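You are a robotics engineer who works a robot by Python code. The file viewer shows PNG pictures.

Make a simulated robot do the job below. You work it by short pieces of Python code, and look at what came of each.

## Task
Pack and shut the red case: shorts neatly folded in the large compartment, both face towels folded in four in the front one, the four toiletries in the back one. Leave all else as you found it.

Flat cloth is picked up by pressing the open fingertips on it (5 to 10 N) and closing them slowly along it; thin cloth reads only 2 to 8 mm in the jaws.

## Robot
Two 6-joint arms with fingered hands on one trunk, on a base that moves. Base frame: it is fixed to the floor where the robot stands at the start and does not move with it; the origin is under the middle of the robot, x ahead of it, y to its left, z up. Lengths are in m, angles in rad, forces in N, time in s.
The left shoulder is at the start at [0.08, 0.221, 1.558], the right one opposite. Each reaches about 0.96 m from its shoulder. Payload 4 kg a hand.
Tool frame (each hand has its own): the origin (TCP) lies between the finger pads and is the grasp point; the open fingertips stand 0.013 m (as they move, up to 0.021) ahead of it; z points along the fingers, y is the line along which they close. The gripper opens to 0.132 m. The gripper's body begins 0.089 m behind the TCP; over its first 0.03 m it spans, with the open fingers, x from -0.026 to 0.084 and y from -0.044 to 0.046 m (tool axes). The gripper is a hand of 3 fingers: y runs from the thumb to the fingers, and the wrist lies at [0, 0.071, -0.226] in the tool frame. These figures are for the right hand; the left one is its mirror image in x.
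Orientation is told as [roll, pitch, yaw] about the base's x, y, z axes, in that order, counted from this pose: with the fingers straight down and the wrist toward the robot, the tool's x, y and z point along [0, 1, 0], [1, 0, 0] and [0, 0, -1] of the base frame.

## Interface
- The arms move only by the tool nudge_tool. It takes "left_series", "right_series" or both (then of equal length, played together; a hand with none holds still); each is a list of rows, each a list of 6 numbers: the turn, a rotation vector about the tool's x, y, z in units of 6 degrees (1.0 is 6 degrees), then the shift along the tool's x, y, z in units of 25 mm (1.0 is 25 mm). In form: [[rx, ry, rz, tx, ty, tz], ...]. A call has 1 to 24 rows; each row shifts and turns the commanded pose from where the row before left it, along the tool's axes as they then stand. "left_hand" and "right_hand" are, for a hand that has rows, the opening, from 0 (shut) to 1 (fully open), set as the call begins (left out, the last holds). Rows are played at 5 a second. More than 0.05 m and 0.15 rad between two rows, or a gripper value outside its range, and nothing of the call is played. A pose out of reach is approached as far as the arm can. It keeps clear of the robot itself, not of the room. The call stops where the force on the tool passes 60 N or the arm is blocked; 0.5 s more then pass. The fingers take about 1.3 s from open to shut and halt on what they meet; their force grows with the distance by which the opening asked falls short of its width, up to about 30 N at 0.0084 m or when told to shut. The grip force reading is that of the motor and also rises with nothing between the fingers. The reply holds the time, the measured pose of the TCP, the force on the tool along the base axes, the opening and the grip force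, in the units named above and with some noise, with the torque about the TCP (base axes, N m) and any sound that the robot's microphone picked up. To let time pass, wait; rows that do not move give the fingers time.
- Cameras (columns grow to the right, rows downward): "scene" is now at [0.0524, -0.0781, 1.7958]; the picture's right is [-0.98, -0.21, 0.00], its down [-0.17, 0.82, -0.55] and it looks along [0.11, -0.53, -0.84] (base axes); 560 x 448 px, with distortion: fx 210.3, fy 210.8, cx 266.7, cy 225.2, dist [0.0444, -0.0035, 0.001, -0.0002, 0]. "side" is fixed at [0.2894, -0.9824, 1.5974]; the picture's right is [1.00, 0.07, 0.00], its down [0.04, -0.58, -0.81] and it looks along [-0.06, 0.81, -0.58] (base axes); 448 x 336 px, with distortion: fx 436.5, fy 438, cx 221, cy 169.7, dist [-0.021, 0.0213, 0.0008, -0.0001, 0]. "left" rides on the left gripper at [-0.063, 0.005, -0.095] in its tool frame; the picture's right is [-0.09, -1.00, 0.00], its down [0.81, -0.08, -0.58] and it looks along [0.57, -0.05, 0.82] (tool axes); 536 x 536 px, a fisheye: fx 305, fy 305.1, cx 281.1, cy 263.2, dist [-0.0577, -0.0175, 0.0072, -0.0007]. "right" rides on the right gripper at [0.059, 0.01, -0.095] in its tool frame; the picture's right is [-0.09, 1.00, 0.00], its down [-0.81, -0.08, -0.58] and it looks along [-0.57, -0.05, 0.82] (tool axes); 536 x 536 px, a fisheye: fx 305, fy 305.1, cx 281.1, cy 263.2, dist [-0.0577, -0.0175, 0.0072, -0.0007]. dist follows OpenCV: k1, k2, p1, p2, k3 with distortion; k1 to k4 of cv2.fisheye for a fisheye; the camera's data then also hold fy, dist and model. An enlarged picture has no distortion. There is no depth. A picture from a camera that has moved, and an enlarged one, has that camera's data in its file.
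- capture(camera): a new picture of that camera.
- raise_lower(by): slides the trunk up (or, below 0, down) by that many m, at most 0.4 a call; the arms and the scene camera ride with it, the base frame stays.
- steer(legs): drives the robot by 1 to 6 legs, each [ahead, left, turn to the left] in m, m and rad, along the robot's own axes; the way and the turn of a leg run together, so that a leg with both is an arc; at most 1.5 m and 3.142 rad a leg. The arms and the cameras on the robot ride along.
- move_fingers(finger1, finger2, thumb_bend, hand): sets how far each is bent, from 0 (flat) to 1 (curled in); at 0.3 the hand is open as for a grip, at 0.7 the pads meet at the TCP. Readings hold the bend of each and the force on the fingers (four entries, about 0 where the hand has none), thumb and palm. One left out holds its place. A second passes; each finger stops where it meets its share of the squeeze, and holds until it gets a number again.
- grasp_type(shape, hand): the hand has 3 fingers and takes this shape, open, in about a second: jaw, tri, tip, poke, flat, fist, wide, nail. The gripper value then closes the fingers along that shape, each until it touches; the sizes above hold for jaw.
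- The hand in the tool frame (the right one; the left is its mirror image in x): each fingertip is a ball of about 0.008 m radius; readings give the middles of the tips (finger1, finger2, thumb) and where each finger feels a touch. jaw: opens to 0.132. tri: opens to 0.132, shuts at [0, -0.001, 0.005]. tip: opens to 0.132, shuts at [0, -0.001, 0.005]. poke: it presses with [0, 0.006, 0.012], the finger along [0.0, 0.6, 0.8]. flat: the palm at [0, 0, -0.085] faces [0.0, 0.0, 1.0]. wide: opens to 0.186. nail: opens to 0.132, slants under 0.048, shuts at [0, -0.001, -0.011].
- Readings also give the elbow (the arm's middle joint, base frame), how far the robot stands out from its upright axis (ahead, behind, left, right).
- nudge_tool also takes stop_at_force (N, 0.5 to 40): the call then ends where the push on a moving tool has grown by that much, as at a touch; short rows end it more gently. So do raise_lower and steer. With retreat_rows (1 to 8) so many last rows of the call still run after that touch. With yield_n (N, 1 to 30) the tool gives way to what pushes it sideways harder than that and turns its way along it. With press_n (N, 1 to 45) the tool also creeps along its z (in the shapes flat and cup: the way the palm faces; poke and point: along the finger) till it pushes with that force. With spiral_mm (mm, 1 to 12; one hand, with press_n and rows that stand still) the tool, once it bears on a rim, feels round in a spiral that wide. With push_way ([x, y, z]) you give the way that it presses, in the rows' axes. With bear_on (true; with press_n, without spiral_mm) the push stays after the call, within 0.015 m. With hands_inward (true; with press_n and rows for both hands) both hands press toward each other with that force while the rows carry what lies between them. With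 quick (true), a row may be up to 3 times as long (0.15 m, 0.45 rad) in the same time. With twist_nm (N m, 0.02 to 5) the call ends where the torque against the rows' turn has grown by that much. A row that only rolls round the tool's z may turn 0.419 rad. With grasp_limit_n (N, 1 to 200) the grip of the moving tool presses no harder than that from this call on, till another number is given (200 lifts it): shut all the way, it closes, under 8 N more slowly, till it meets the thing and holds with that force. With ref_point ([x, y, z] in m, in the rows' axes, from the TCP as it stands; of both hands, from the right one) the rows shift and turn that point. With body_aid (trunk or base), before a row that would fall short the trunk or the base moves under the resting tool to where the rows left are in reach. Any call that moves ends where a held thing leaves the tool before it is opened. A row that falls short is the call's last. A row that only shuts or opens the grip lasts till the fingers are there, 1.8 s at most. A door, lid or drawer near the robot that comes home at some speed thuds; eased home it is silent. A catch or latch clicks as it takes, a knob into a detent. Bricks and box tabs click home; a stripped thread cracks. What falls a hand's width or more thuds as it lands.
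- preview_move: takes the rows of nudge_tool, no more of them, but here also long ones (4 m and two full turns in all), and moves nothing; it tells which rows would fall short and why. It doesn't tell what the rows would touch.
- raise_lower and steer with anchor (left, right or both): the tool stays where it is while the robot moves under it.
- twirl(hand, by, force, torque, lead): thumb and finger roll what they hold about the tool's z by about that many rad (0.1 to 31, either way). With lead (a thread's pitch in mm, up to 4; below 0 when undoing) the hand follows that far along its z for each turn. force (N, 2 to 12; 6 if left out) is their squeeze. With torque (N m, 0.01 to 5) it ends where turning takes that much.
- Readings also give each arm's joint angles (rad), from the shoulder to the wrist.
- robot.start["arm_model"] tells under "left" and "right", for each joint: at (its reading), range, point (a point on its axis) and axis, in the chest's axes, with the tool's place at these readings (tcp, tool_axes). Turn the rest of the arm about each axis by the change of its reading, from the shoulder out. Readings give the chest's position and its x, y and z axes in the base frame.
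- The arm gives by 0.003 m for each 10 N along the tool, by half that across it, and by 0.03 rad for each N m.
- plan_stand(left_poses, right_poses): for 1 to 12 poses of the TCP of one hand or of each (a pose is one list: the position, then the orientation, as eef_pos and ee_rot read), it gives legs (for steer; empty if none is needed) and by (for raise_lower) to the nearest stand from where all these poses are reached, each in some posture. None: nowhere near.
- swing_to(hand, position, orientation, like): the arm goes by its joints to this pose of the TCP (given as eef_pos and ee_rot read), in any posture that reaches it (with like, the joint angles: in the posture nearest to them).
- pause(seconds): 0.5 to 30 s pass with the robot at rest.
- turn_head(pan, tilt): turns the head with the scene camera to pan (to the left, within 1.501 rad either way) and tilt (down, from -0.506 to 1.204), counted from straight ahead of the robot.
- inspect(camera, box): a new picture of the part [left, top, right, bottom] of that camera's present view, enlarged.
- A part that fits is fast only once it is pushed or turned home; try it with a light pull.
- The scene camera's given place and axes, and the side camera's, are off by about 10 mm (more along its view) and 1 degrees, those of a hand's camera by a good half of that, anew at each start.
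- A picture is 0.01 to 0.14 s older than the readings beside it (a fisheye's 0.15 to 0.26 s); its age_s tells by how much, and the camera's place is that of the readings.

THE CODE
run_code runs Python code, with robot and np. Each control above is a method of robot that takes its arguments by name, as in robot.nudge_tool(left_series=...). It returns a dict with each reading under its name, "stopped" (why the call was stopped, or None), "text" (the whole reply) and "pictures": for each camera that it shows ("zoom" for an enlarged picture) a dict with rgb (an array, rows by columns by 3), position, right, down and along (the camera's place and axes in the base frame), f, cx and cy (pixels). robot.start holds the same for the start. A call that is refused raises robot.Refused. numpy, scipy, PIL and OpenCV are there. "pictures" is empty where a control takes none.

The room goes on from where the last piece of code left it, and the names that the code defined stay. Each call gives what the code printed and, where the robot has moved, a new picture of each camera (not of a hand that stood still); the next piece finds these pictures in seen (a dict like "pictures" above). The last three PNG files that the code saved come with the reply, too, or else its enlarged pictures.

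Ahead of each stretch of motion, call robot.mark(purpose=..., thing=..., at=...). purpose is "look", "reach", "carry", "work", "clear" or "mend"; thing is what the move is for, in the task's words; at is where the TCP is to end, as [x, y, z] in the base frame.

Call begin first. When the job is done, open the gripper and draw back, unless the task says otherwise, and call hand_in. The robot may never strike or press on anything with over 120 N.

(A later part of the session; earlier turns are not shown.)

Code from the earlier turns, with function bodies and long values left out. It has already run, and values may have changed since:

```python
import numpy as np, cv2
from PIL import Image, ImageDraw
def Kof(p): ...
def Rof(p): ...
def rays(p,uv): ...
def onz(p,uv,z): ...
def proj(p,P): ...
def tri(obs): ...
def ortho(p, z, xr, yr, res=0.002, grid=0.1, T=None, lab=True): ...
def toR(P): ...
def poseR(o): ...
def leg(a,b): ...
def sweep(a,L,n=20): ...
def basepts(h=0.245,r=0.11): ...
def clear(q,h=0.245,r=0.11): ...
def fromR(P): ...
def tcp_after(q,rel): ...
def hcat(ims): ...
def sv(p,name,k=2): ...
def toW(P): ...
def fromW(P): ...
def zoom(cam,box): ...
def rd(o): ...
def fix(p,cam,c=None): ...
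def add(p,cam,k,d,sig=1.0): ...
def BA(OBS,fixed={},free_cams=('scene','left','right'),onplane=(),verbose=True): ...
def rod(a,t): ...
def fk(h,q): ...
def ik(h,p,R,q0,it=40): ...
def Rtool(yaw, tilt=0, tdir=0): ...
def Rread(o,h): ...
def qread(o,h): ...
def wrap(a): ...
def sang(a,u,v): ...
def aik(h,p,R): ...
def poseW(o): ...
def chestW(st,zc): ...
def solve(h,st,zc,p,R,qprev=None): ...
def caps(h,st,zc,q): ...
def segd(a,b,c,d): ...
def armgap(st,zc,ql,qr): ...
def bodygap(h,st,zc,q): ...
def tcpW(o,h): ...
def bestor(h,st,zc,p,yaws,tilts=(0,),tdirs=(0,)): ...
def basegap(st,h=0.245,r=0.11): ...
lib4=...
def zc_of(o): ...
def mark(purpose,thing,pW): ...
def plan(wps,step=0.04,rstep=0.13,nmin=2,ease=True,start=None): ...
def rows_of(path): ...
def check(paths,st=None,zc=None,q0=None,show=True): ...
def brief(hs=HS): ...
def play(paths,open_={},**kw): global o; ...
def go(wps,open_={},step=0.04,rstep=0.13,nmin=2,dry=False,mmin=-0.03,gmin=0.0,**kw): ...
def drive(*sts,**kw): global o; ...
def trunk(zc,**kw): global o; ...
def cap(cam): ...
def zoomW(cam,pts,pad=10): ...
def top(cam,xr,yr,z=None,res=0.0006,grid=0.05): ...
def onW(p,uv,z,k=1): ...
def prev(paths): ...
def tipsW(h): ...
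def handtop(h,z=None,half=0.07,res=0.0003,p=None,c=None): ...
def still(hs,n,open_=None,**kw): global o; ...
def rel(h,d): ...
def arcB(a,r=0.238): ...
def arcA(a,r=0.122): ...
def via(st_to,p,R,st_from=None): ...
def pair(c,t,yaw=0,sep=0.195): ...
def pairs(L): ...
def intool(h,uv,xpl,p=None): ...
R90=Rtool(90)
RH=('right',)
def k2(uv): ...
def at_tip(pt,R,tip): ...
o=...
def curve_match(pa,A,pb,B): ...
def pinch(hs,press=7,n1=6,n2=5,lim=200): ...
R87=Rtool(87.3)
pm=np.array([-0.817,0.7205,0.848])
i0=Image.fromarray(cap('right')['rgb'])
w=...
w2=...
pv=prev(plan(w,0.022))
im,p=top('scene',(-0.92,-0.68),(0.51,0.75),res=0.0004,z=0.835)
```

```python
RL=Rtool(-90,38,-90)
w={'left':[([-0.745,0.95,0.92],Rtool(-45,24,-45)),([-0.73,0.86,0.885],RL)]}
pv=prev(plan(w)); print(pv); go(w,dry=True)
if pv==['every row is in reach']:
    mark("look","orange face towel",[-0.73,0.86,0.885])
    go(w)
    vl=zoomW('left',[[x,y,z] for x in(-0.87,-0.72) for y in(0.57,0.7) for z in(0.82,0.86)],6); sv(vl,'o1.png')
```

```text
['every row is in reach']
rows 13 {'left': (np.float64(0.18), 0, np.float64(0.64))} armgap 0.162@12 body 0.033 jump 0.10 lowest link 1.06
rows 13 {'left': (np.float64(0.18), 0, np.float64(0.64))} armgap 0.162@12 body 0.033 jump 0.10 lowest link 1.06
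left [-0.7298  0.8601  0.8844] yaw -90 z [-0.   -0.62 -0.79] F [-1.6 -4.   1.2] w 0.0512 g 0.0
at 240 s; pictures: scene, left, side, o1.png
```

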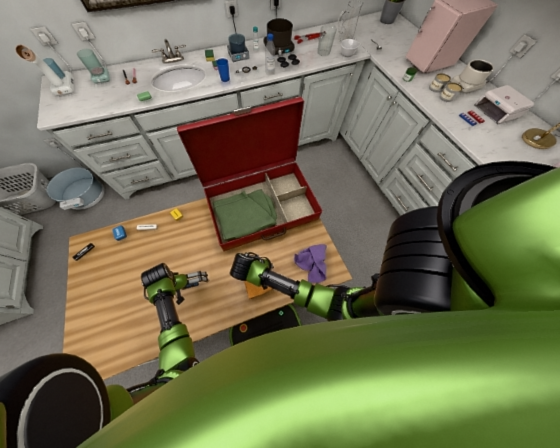

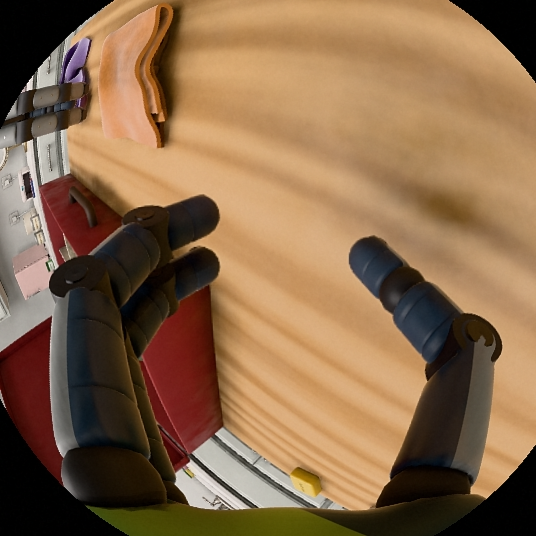

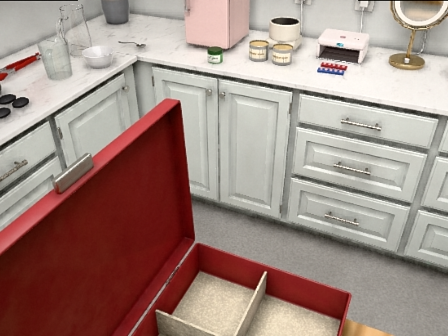

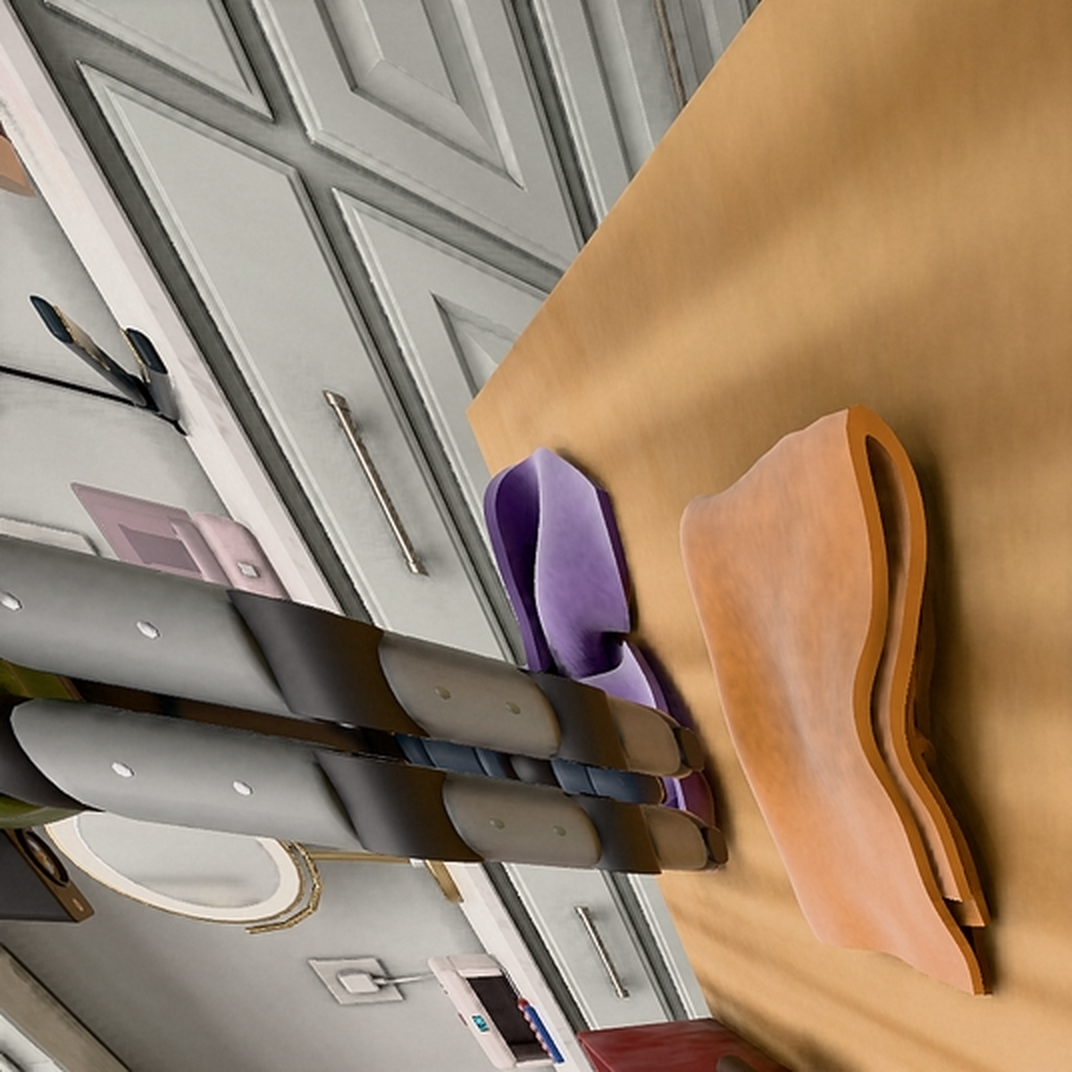

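```python
s=cap('scene'); l=cap('left'); r_=cap('right'); sd=cap('side')
Image.fromarray(hcat([l['rgb'],r_['rgb']]) if not isinstance(hcat([l['rgb'],r_['rgb']]),Image.Image) else np.array(hcat([l['rgb'],r_['rgb']]))).save('a.png')
sv(s,'b.png',2)
sv(sd,'c.png',2)
```

```text
Traceback (most recent call last):
  File "code93", line 2, in <module>
    Image.fromarray(hcat([l['rgb'],r_['rgb']]) if not isinstance(hcat([l['rgb'],r_['rgb']]),Image.Image) else np.array(hcat([l['rgb'],r_['rgb']]))).save('a.png')
                                                                 ~~~~^^^^^^^^^^^^^^^^^^^^^^
  File "code9", line 9, in hcat
    W=Image.new('RGB',(sum(i.width for i in ims),max(i.height for i in ims))); x=0
                       ~~~^^^^^^^^^^^^^^^^^^^^^^
  File "code9", line 9, in <genexpr>
    W=Image.new('RGB',(sum(i.width for i in ims),max(i.height for i in ims))); x=0
                           ^^^^^^^
AttributeError: 'numpy.ndarray' object has no attribute 'width'
at 240 s; pictures: none, as the robot has not moved
```

```python
I=lambda p:Image.fromarray(p['rgb'])
hcat([I(l),I(r_)]).save('a.png')
sv(s,'b.png',2)
sv(sd,'c.png',2)
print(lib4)
```

```text
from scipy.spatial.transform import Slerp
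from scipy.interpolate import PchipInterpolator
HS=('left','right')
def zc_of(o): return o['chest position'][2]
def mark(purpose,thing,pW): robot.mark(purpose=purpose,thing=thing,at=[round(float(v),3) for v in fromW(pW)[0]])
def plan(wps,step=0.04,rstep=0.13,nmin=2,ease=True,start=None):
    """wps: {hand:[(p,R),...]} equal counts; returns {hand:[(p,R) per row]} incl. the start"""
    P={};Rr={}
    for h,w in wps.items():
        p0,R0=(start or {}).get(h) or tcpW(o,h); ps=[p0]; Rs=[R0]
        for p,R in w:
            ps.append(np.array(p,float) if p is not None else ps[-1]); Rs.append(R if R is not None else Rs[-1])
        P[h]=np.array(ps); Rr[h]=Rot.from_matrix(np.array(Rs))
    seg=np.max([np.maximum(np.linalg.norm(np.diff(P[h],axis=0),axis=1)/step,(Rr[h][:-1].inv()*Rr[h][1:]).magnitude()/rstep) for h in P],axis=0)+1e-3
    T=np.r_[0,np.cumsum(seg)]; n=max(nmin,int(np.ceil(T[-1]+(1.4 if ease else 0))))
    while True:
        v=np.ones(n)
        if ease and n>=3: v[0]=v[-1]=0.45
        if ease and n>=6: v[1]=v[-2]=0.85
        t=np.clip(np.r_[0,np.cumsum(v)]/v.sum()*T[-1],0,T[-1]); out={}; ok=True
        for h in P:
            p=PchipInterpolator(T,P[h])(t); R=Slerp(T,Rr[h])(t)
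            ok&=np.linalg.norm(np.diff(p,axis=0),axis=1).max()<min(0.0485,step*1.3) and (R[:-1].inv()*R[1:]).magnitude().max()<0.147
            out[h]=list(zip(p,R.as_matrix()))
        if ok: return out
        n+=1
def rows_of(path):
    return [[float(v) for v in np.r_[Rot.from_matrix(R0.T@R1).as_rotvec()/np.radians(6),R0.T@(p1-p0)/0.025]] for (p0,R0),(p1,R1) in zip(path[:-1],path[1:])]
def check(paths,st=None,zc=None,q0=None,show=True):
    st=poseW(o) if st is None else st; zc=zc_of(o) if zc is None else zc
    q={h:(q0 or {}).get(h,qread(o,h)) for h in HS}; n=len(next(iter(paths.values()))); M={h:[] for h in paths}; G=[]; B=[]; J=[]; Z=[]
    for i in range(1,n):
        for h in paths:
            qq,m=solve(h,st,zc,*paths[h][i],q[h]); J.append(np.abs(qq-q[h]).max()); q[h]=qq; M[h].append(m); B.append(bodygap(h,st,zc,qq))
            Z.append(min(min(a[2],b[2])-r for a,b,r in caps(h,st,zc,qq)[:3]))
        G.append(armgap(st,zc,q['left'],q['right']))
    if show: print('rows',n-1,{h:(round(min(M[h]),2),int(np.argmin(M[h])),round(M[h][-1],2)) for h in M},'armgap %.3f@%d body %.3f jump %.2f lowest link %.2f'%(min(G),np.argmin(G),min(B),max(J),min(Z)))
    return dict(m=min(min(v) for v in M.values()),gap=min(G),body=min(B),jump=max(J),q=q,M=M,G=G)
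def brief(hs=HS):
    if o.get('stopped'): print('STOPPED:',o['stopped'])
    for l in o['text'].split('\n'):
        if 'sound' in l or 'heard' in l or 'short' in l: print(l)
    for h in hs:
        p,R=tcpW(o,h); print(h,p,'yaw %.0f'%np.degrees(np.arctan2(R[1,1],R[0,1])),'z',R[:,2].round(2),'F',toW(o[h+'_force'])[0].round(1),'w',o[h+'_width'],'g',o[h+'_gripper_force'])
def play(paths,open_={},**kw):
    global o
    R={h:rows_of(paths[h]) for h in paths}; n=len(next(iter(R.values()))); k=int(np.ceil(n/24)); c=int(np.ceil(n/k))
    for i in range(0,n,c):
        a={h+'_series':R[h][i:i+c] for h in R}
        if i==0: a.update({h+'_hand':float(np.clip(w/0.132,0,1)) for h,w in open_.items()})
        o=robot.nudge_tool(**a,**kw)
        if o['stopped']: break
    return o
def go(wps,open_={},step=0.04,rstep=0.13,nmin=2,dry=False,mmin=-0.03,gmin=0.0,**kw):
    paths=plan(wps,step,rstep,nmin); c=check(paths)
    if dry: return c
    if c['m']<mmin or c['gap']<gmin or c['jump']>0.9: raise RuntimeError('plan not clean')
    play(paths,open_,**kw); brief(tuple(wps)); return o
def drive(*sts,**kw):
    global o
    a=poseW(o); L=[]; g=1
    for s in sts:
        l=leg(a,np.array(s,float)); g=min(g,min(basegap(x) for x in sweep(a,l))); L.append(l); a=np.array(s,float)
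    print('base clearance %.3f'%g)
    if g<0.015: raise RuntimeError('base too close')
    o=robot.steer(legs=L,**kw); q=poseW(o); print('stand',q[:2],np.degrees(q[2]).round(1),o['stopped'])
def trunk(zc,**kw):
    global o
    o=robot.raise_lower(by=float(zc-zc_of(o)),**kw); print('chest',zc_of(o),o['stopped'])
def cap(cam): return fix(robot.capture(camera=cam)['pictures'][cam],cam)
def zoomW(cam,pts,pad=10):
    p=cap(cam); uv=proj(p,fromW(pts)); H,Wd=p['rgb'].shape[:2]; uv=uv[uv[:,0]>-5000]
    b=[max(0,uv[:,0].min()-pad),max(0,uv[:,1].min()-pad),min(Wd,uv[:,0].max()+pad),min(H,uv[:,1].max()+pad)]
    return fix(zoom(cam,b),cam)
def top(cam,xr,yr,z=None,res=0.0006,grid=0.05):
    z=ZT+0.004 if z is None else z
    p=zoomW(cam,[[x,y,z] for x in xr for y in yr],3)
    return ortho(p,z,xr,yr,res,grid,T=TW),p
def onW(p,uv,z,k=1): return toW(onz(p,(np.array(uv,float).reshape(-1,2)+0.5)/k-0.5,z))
at 240 s; pictures: a.png, b.png, c.png
```

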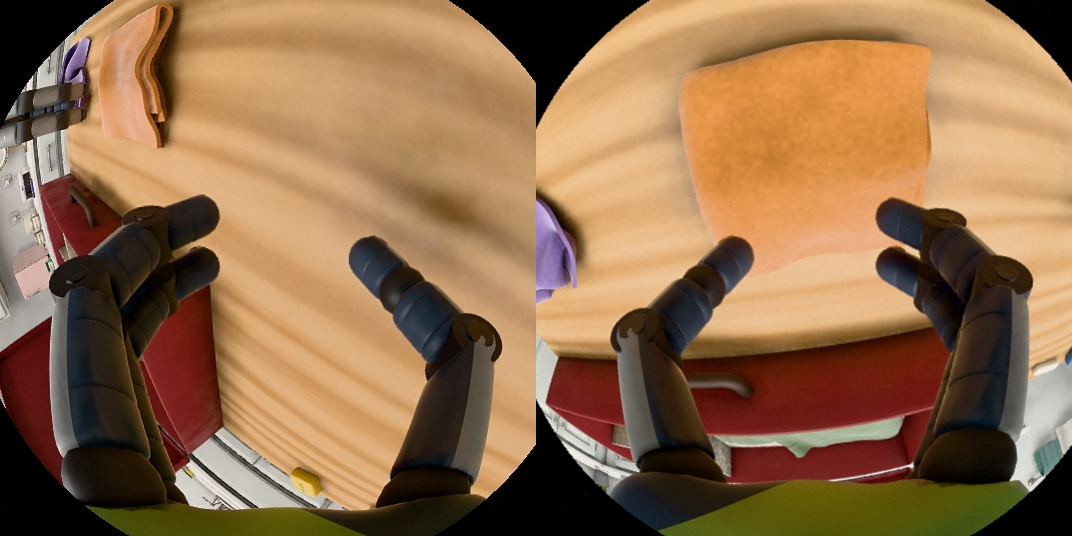

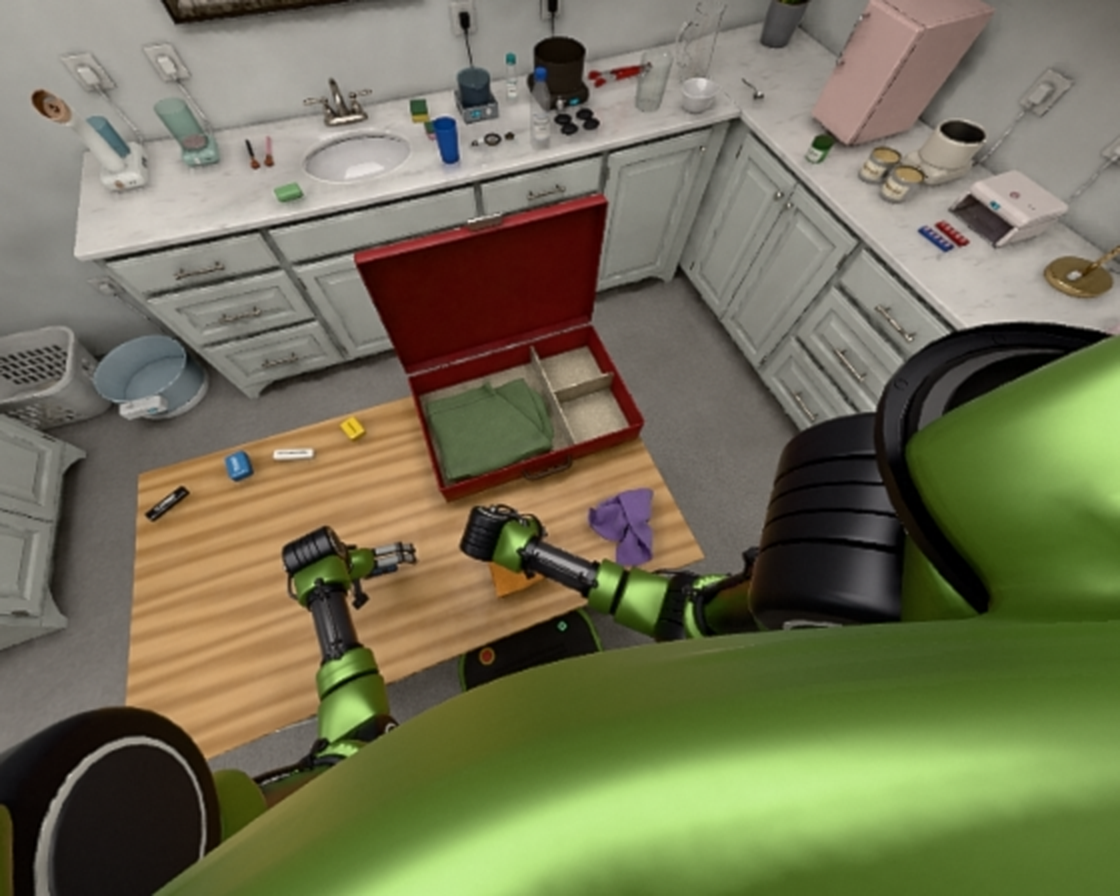

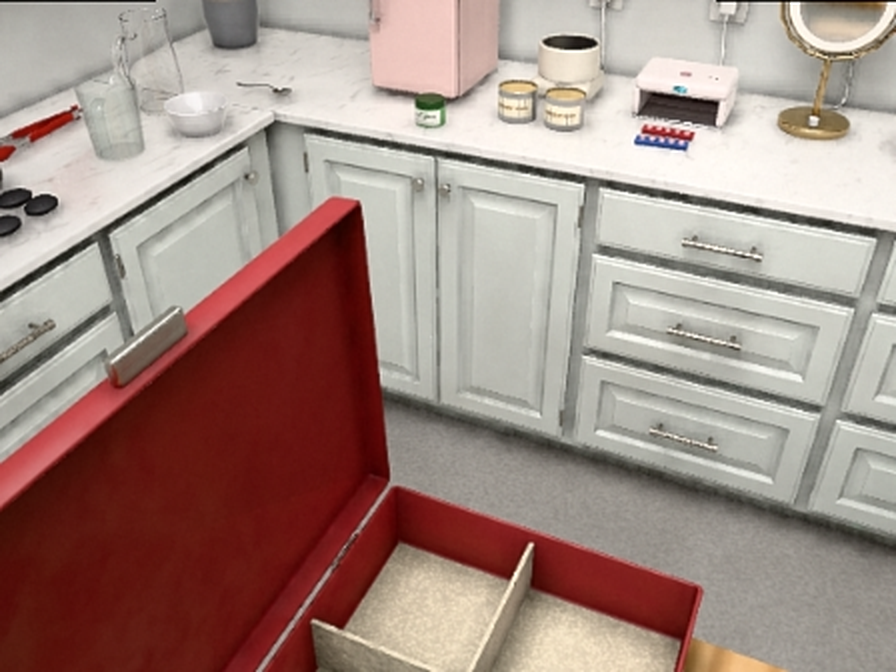

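```python
z1=fix(zoom('left',[80,0,240,160]),'left'); print(z1['rgb'].shape)
Image.fromarray(z1['rgb']).rotate(-90,expand=True).resize((1072,1072),Image.LANCZOS).save('a.png')
im,p=top('right',(-0.90,-0.70),(0.53,0.74),z=0.843,res=0.0003,grid=0.02); im.save('b.png')
im,p=top('scene',(-0.64,-0.24),(0.19,0.77),z=0.86,res=0.0006); im.save('c.png')
```

```text
(536, 536, 3)
at 240 s; pictures: a.png, b.png, c.png
```

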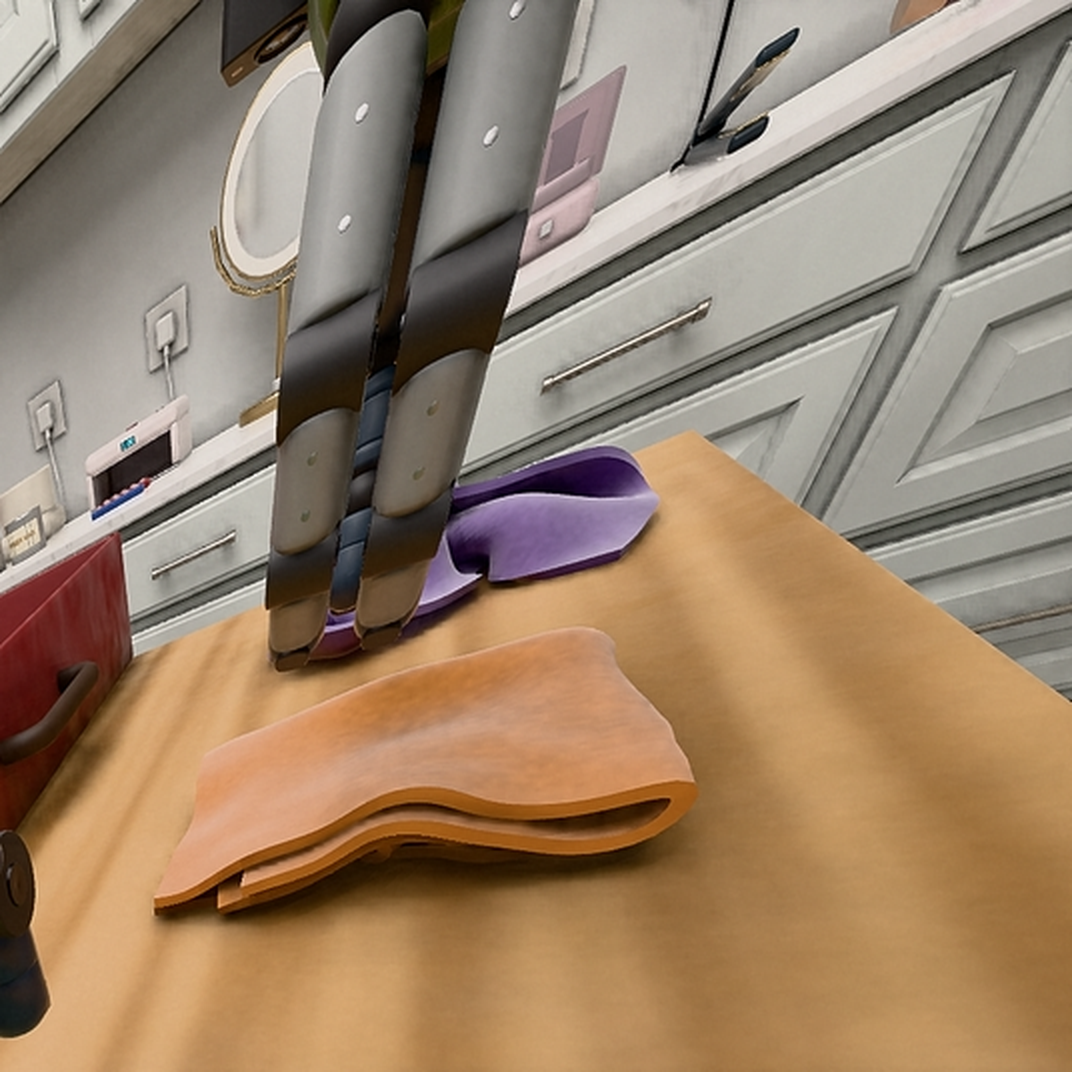

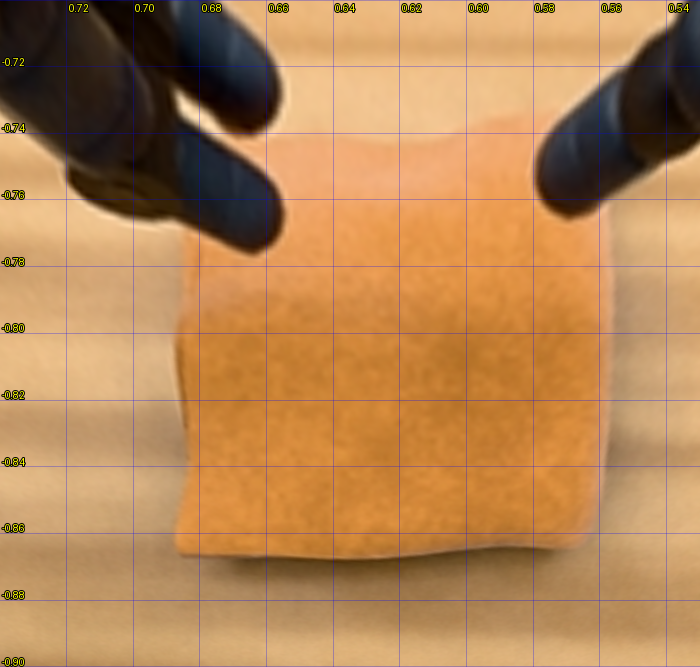

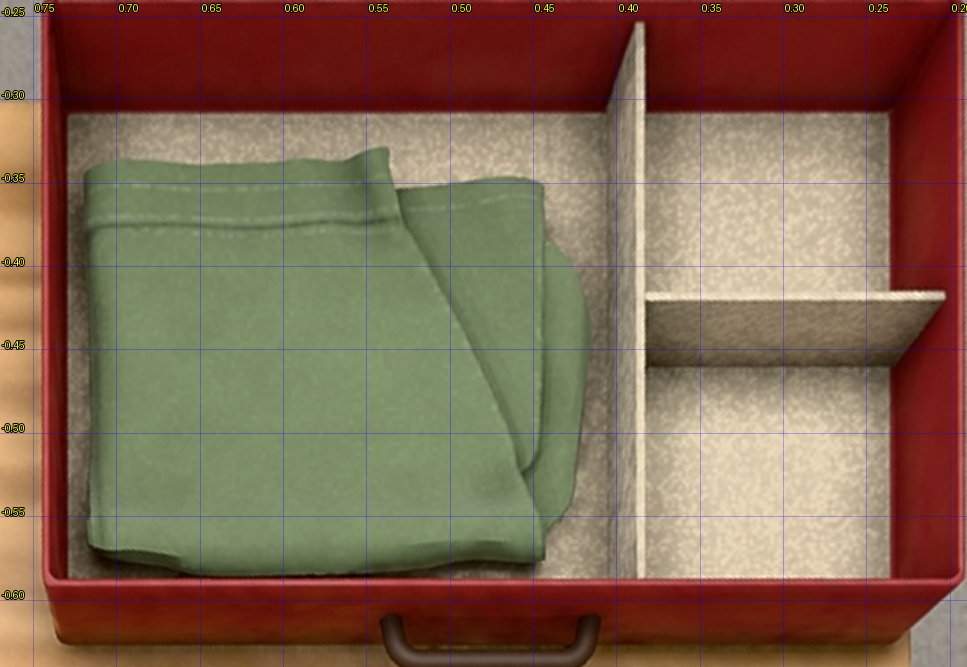

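```python
def bright(p,g=0.6,k=2,rot=0):
    a=(255*(p['rgb']/255.)**g).astype(np.uint8); im=Image.fromarray(a); im=im.resize((im.width*k,im.height*k),Image.LANCZOS)
    return im.rotate(rot,expand=True)
z2=fix(zoom('left',[120,70,200,150]),'left'); bright(z2,0.6,2,-90).save('a.png')
z3=fix(zoom('left',[125,0,205,80]),'left'); bright(z3,0.6,2,-90).save('b.png')
print(toW(z2['position']))
```

```text
[[-0.7907  0.9117  0.9623]]
at 240 s; pictures: a.png, b.png
```

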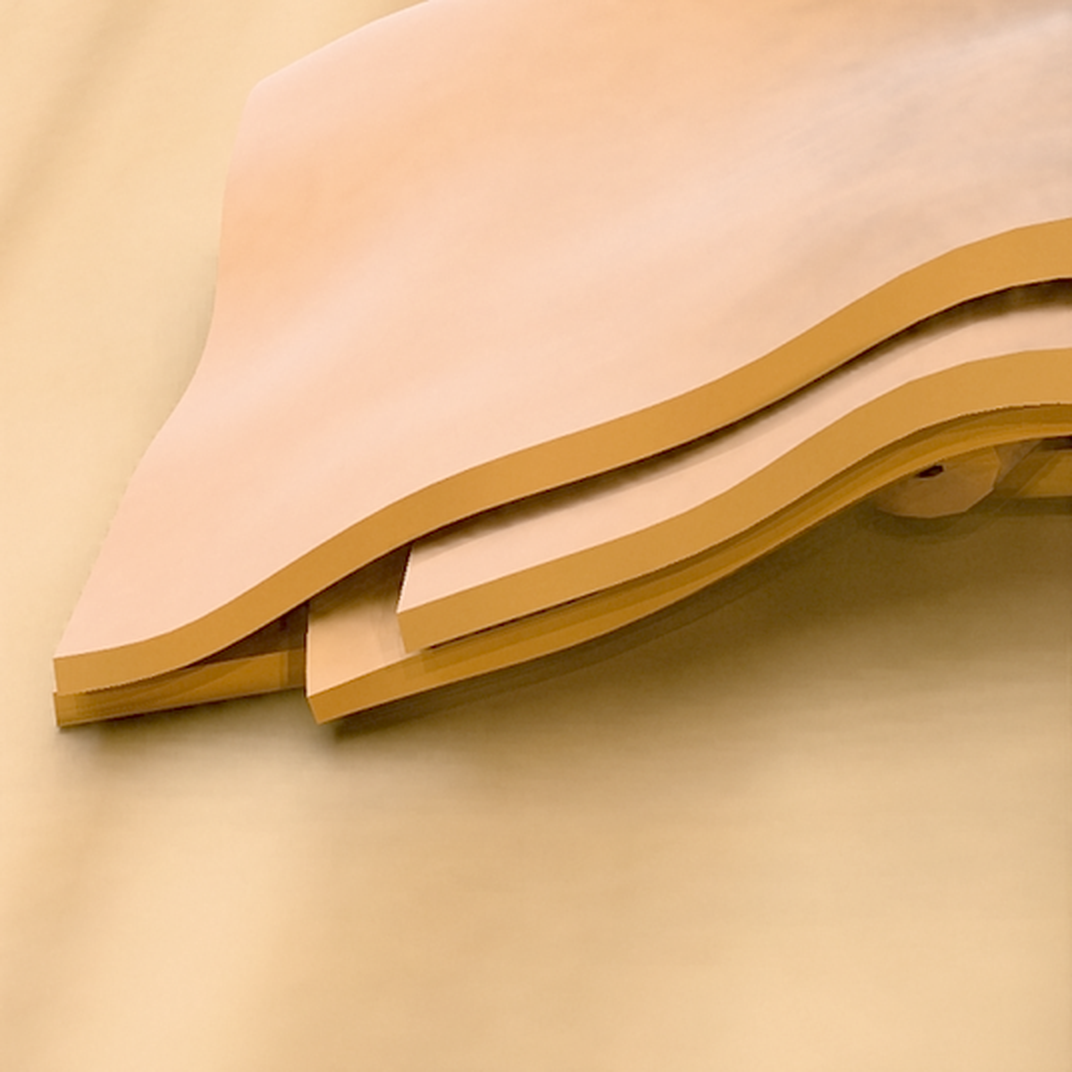

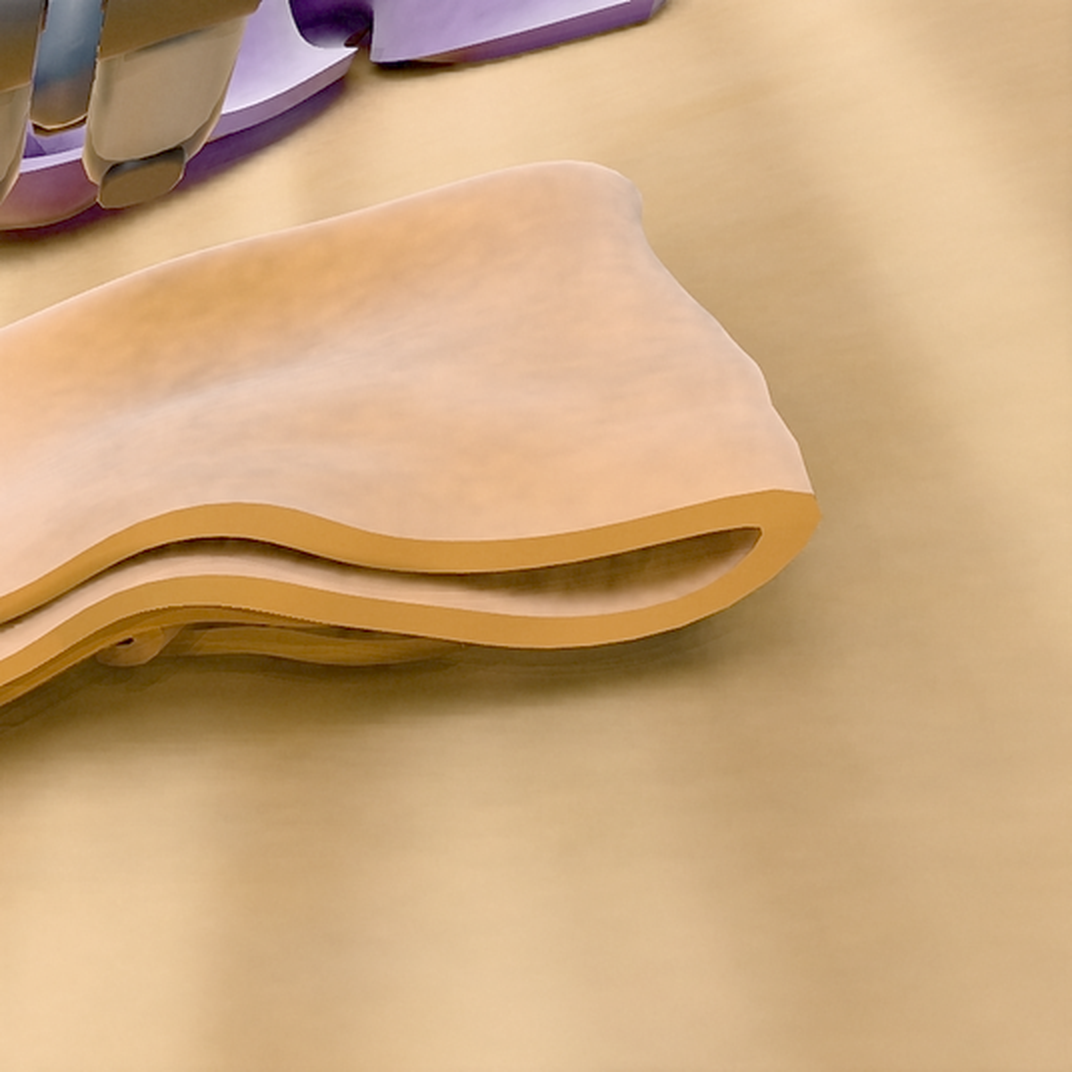

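```python
st=poseW(o); print(st, zc_of(o))
q=qread(o,'right')
for zc in (1.585,1.55,1.52):
    print('zc',zc)
    for p in [(-0.80,0.625,0.845),(-0.80,0.625,0.92),(-0.75,0.55,0.98),(-0.66,0.43,1.0),(-0.523,0.305,1.0),(-0.523,0.305,0.92),(-0.523,0.305,0.85)]:
        out=[]
        for t,td in ((0,0),(7,50),(15,0),(15,45),(25,20)):
            qq,m=solve('right',st,zc,np.array(p),Rtool(90,t,td),q); out.append('%5.2f/%.2f'%(m,bodygap('right',st,zc,qq)))
        print(p,out)
```

```text
[-1.0984  0.6625  0.0014] 1.5848
zc 1.585
(-0.8, 0.625, 0.845) [' 0.20/0.05', ' 0.29/0.06', ' 0.26/0.06', ' 0.41/0.07', ' 0.43/0.07']
(-0.8, 0.625, 0.92) ['-0.01/0.06', ' 0.09/0.06', ' 0.07/0.07', ' 0.22/0.07', ' 0.24/0.08']
(-0.75, 0.55, 0.98) ['-0.01/0.06', ' 0.09/0.06', ' 0.12/0.07', ' 0.23/0.07', ' 0.33/0.08']
(-0.66, 0.43, 1.0) [' 0.21/0.05', ' 0.29/0.06', ' 0.41/0.06', ' 0.41/0.06', ' 0.59/0.05']
(-0.523, 0.305, 1.0) [' 0.47/0.07', ' 0.52/0.07', ' 0.65/0.06', ' 0.60/0.07', ' 0.78/0.06']
(-0.523, 0.305, 0.92) [' 0.23/0.07', ' 0.30/0.07', ' 0.42/0.06', ' 0.38/0.07', ' 0.50/0.06']
(-0.523, 0.305, 0.85) ['-0.01/0.09', ' 0.06/0.08', ' 0.16/0.07', ' 0.13/0.08', ' 0.23/0.07']
zc 1.55
(-0.8, 0.625, 0.845) [' 0.10/0.05', ' 0.20/0.06', ' 0.17/0.06', ' 0.32/0.07', ' 0.34/0.08']
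(-0.8, 0.625, 0.92) ['-0.10/0.06', ' 0.00/0.07', '-0.02/0.07', ' 0.13/0.07', ' 0.16/0.08']
(-0.75, 0.55, 0.98) ['-0.09/0.06', ' 0.01/0.06', ' 0.04/0.07', ' 0.14/0.07', ' 0.25/0.08']
(-0.66, 0.43, 1.0) [' 0.13/0.05', ' 0.21/0.06', ' 0.33/0.06', ' 0.32/0.06', ' 0.49/0.05']
(-0.523, 0.305, 1.0) [' 0.40/0.07', ' 0.44/0.07', ' 0.58/0.06', ' 0.51/0.07', ' 0.71/0.06']
(-0.523, 0.305, 0.92) [' 0.34/0.07', ' 0.42/0.07', ' 0.54/0.06', ' 0.49/0.07', ' 0.62/0.06']
(-0.523, 0.305, 0.85) [' 0.11/0.08', ' 0.18/0.07', ' 0.29/0.06', ' 0.25/0.07', ' 0.36/0.06']
zc 1.52
(-0.8, 0.625, 0.845) [' 0.02/0.06', ' 0.12/0.06', ' 0.09/0.07', ' 0.24/0.07', ' 0.27/0.08']
(-0.8, 0.625, 0.92) ['-0.17/0.06', '-0.08/0.07', '-0.09/0.07', ' 0.05/0.07', ' 0.09/0.08']
(-0.75, 0.55, 0.98) ['-0.16/0.06', '-0.07/0.06', '-0.02/0.07', ' 0.06/0.07', ' 0.19/0.08']
(-0.66, 0.43, 1.0) [' 0.07/0.05', ' 0.14/0.06', ' 0.26/0.06', ' 0.24/0.06', ' 0.41/0.06']
(-0.523, 0.305, 1.0) [' 0.33/0.07', ' 0.37/0.07', ' 0.51/0.06', ' 0.43/0.07', ' 0.63/0.06']
(-0.523, 0.305, 0.92) [' 0.44/0.07', ' 0.51/0.07', ' 0.64/0.06', ' 0.59/0.07', ' 0.73/0.06']
(-0.523, 0.305, 0.85) [' 0.22/0.07', ' 0.29/0.07', ' 0.40/0.06', ' 0.36/0.07', ' 0.48/0.06']
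at 240 s; pictures: none, as the robot has not moved
```

```python
G=np.array([-0.799,0.622,0.853])
mark('reach','orange face towel',G)
go({'right':[(G,Rtool(90))]},{'right':0.062},step=0.02)
pinch(['right'],press=8,n1=5,n2=6,lim=14)
z1=fix(zoom('left',[70,0,230,160]),'left'); bright(z1,0.8,1,-90).save('a.png')
mark('carry','orange face towel',[-0.523,0.305,0.86])
p,R=tcpW(o,'right')
go({'right':[(p+[0.003,-0.003,0.065],Rtool(90,4,40))]},step=0.02)
z2=fix(zoom('left',[50,0,210,160]),'left'); bright(z2,0.8,2,-90).save('b.png')
```

```text
rows 4 {'right': (np.float64(0.17), 1, np.float64(0.18))} armgap 0.135@3 body 0.052 jump 0.10 lowest link 1.03
right [-0.799   0.6229  0.853 ] yaw 90 z [-0. -0. -1.] F [7.8 4.8 1.2] w 0.0616 g 0.0
right [-0.7991  0.6224  0.8476] yaw 90 z [-0.  0. -1.] F [7.2 4.4 6.6] w 0.0614 g 0.0
right [-0.799   0.6238  0.8467] yaw 90 z [-0.  0. -1.] F [6.6 6.8 9.1] w 0.0282 g 0.1
right [-0.7984  0.6239  0.8481] yaw 90 z [-0.  0. -1.] F [7.1 7.9 7.3] w 0.0206 g 1.2
rows 5 {'right': (np.float64(0.07), 4, np.float64(0.07))} armgap 0.135@1 body 0.053 jump 0.08 lowest link 1.03
right [-0.7961  0.6195  0.9105] yaw 90 z [ 0.06  0.04 -1.  ] F [ 7.   5.8 -0.6] w 0.0202 g 13.8
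at 249 s; pictures: scene, right, side, a.png, b.png
```

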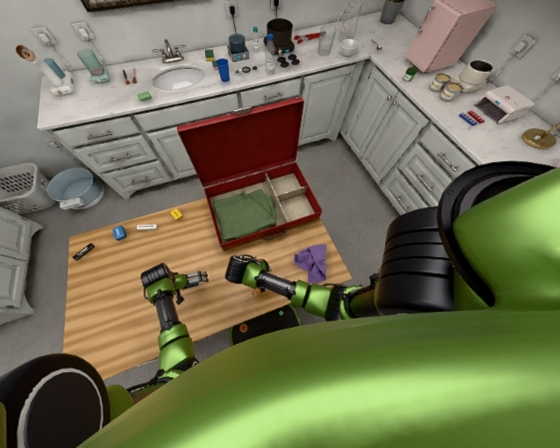

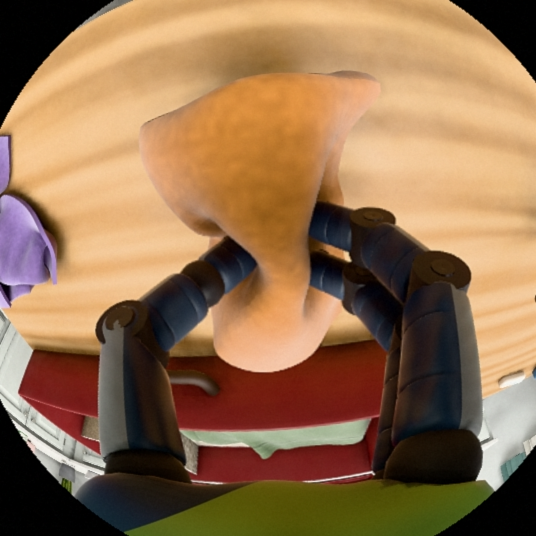

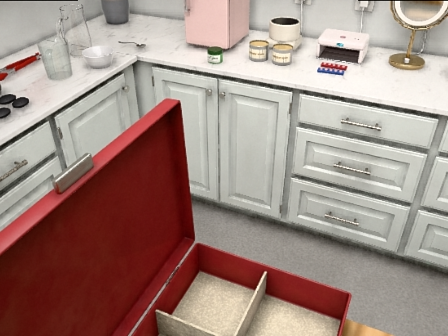

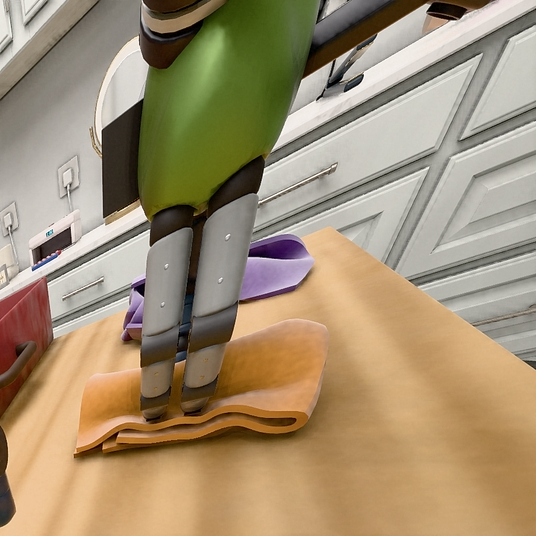

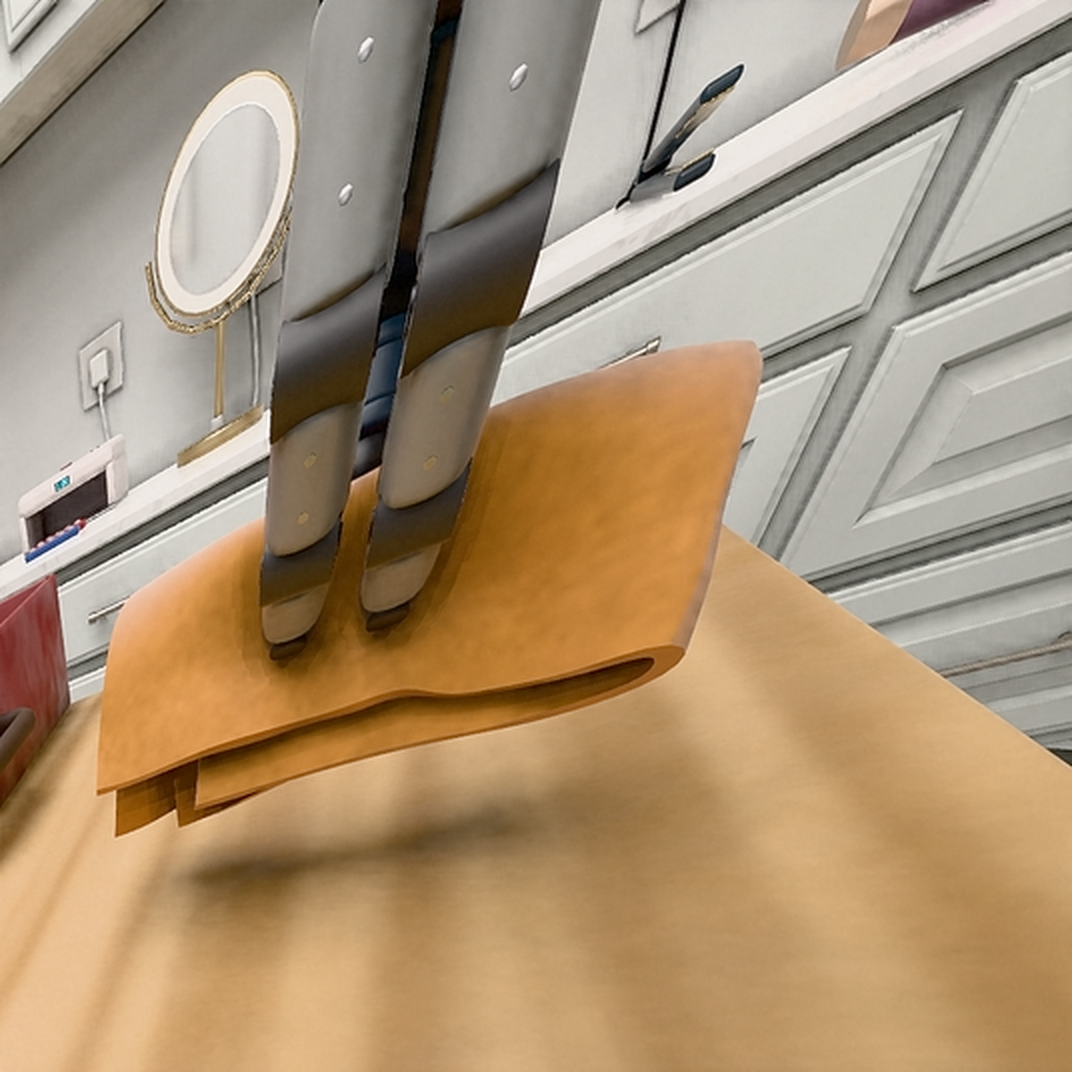

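```python
go({'right':[((-0.765,0.57,0.965),Rtool(90,10,40)),((-0.66,0.43,0.99),Rtool(90,7,20)),((-0.545,0.328,0.975),Rtool(90,4,0)),((-0.521,0.315,0.93),Rtool(90,3,0)),((-0.521,0.314,0.895),Rtool(90,3,0))]},step=0.035)
sv(zoomW('scene',[[-0.62,0.2,0.82],[-0.42,0.41,0.92],[-0.62,0.41,0.92],[-0.42,0.2,0.82]],8),'a.png',1.5)
sv(zoomW('side',[[-0.62,0.2,0.82],[-0.42,0.41,0.92],[-0.62,0.41,0.92],[-0.42,0.2,0.92]],8),'b.png',1.5)
```

```text
rows 16 {'right': (np.float64(0.07), 0, np.float64(0.19))} armgap 0.152@0 body 0.055 jump 0.21 lowest link 1.07
right [-0.5212  0.3141  0.8936] yaw 90 z [ 0.05  0.   -1.  ] F [ 6.8  6.1 -0.2] w 0.0202 g 14.2
at 252 s; pictures: scene, right, side, a.png, b.png
```

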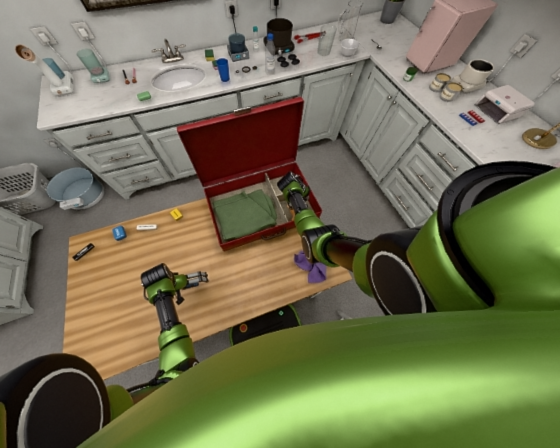

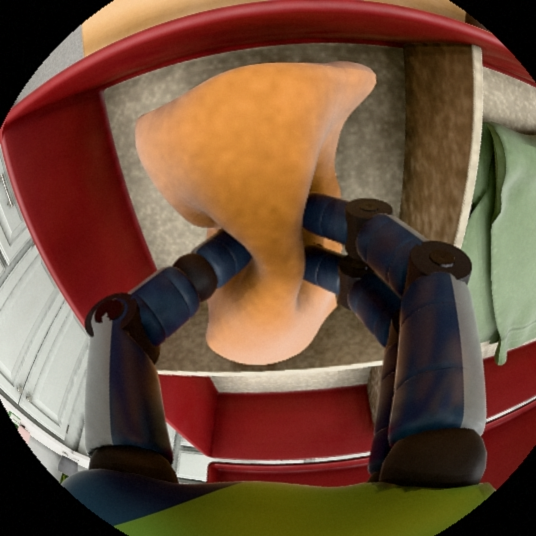

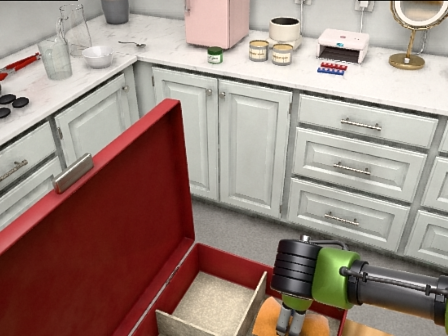

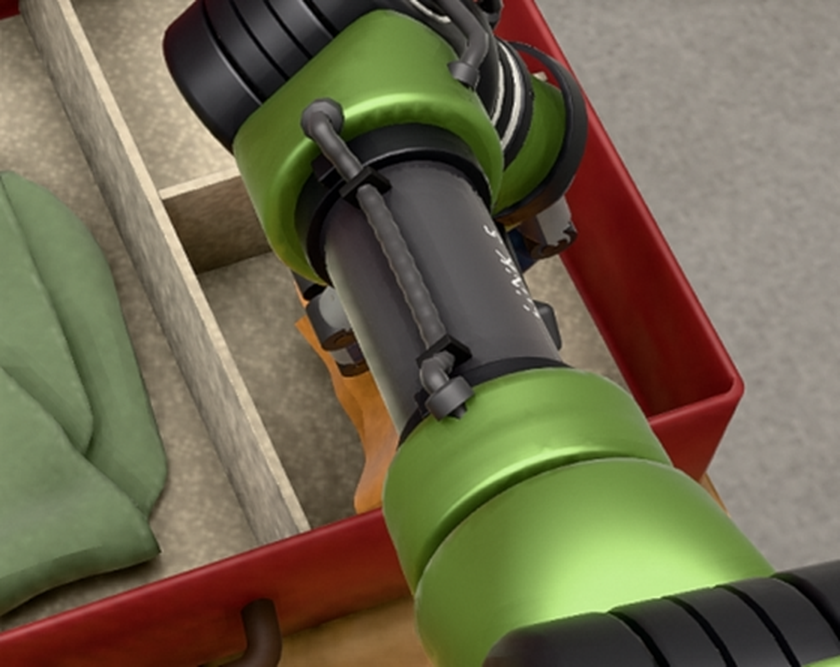

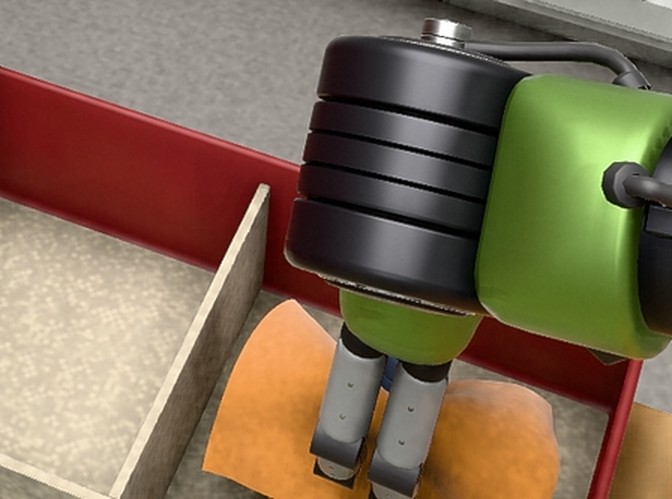

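```python
go({'right':[((-0.521,0.312,0.878),None),((-0.521,0.301,0.868),None),((-0.521,0.303,0.861),None)]},step=0.008)
sv(zoomW('side',[[-0.62,0.2,0.82],[-0.42,0.41,0.92],[-0.62,0.41,0.92],[-0.42,0.2,0.92]],8),'b.png',1.5)
sv(cap('right'),'a.png',2)
```

```text
rows 7 {'right': (np.float64(0.06), 6, np.float64(0.06))} armgap 0.318@0 body 0.071 jump 0.04 lowest link 1.04
right [-0.5207  0.303   0.8615] yaw 90 z [ 0.05 -0.   -1.  ] F [7.3 5.3 1.8] w 0.0203 g 13.6
at 255 s; pictures: scene, right, side, b.png, a.png
```

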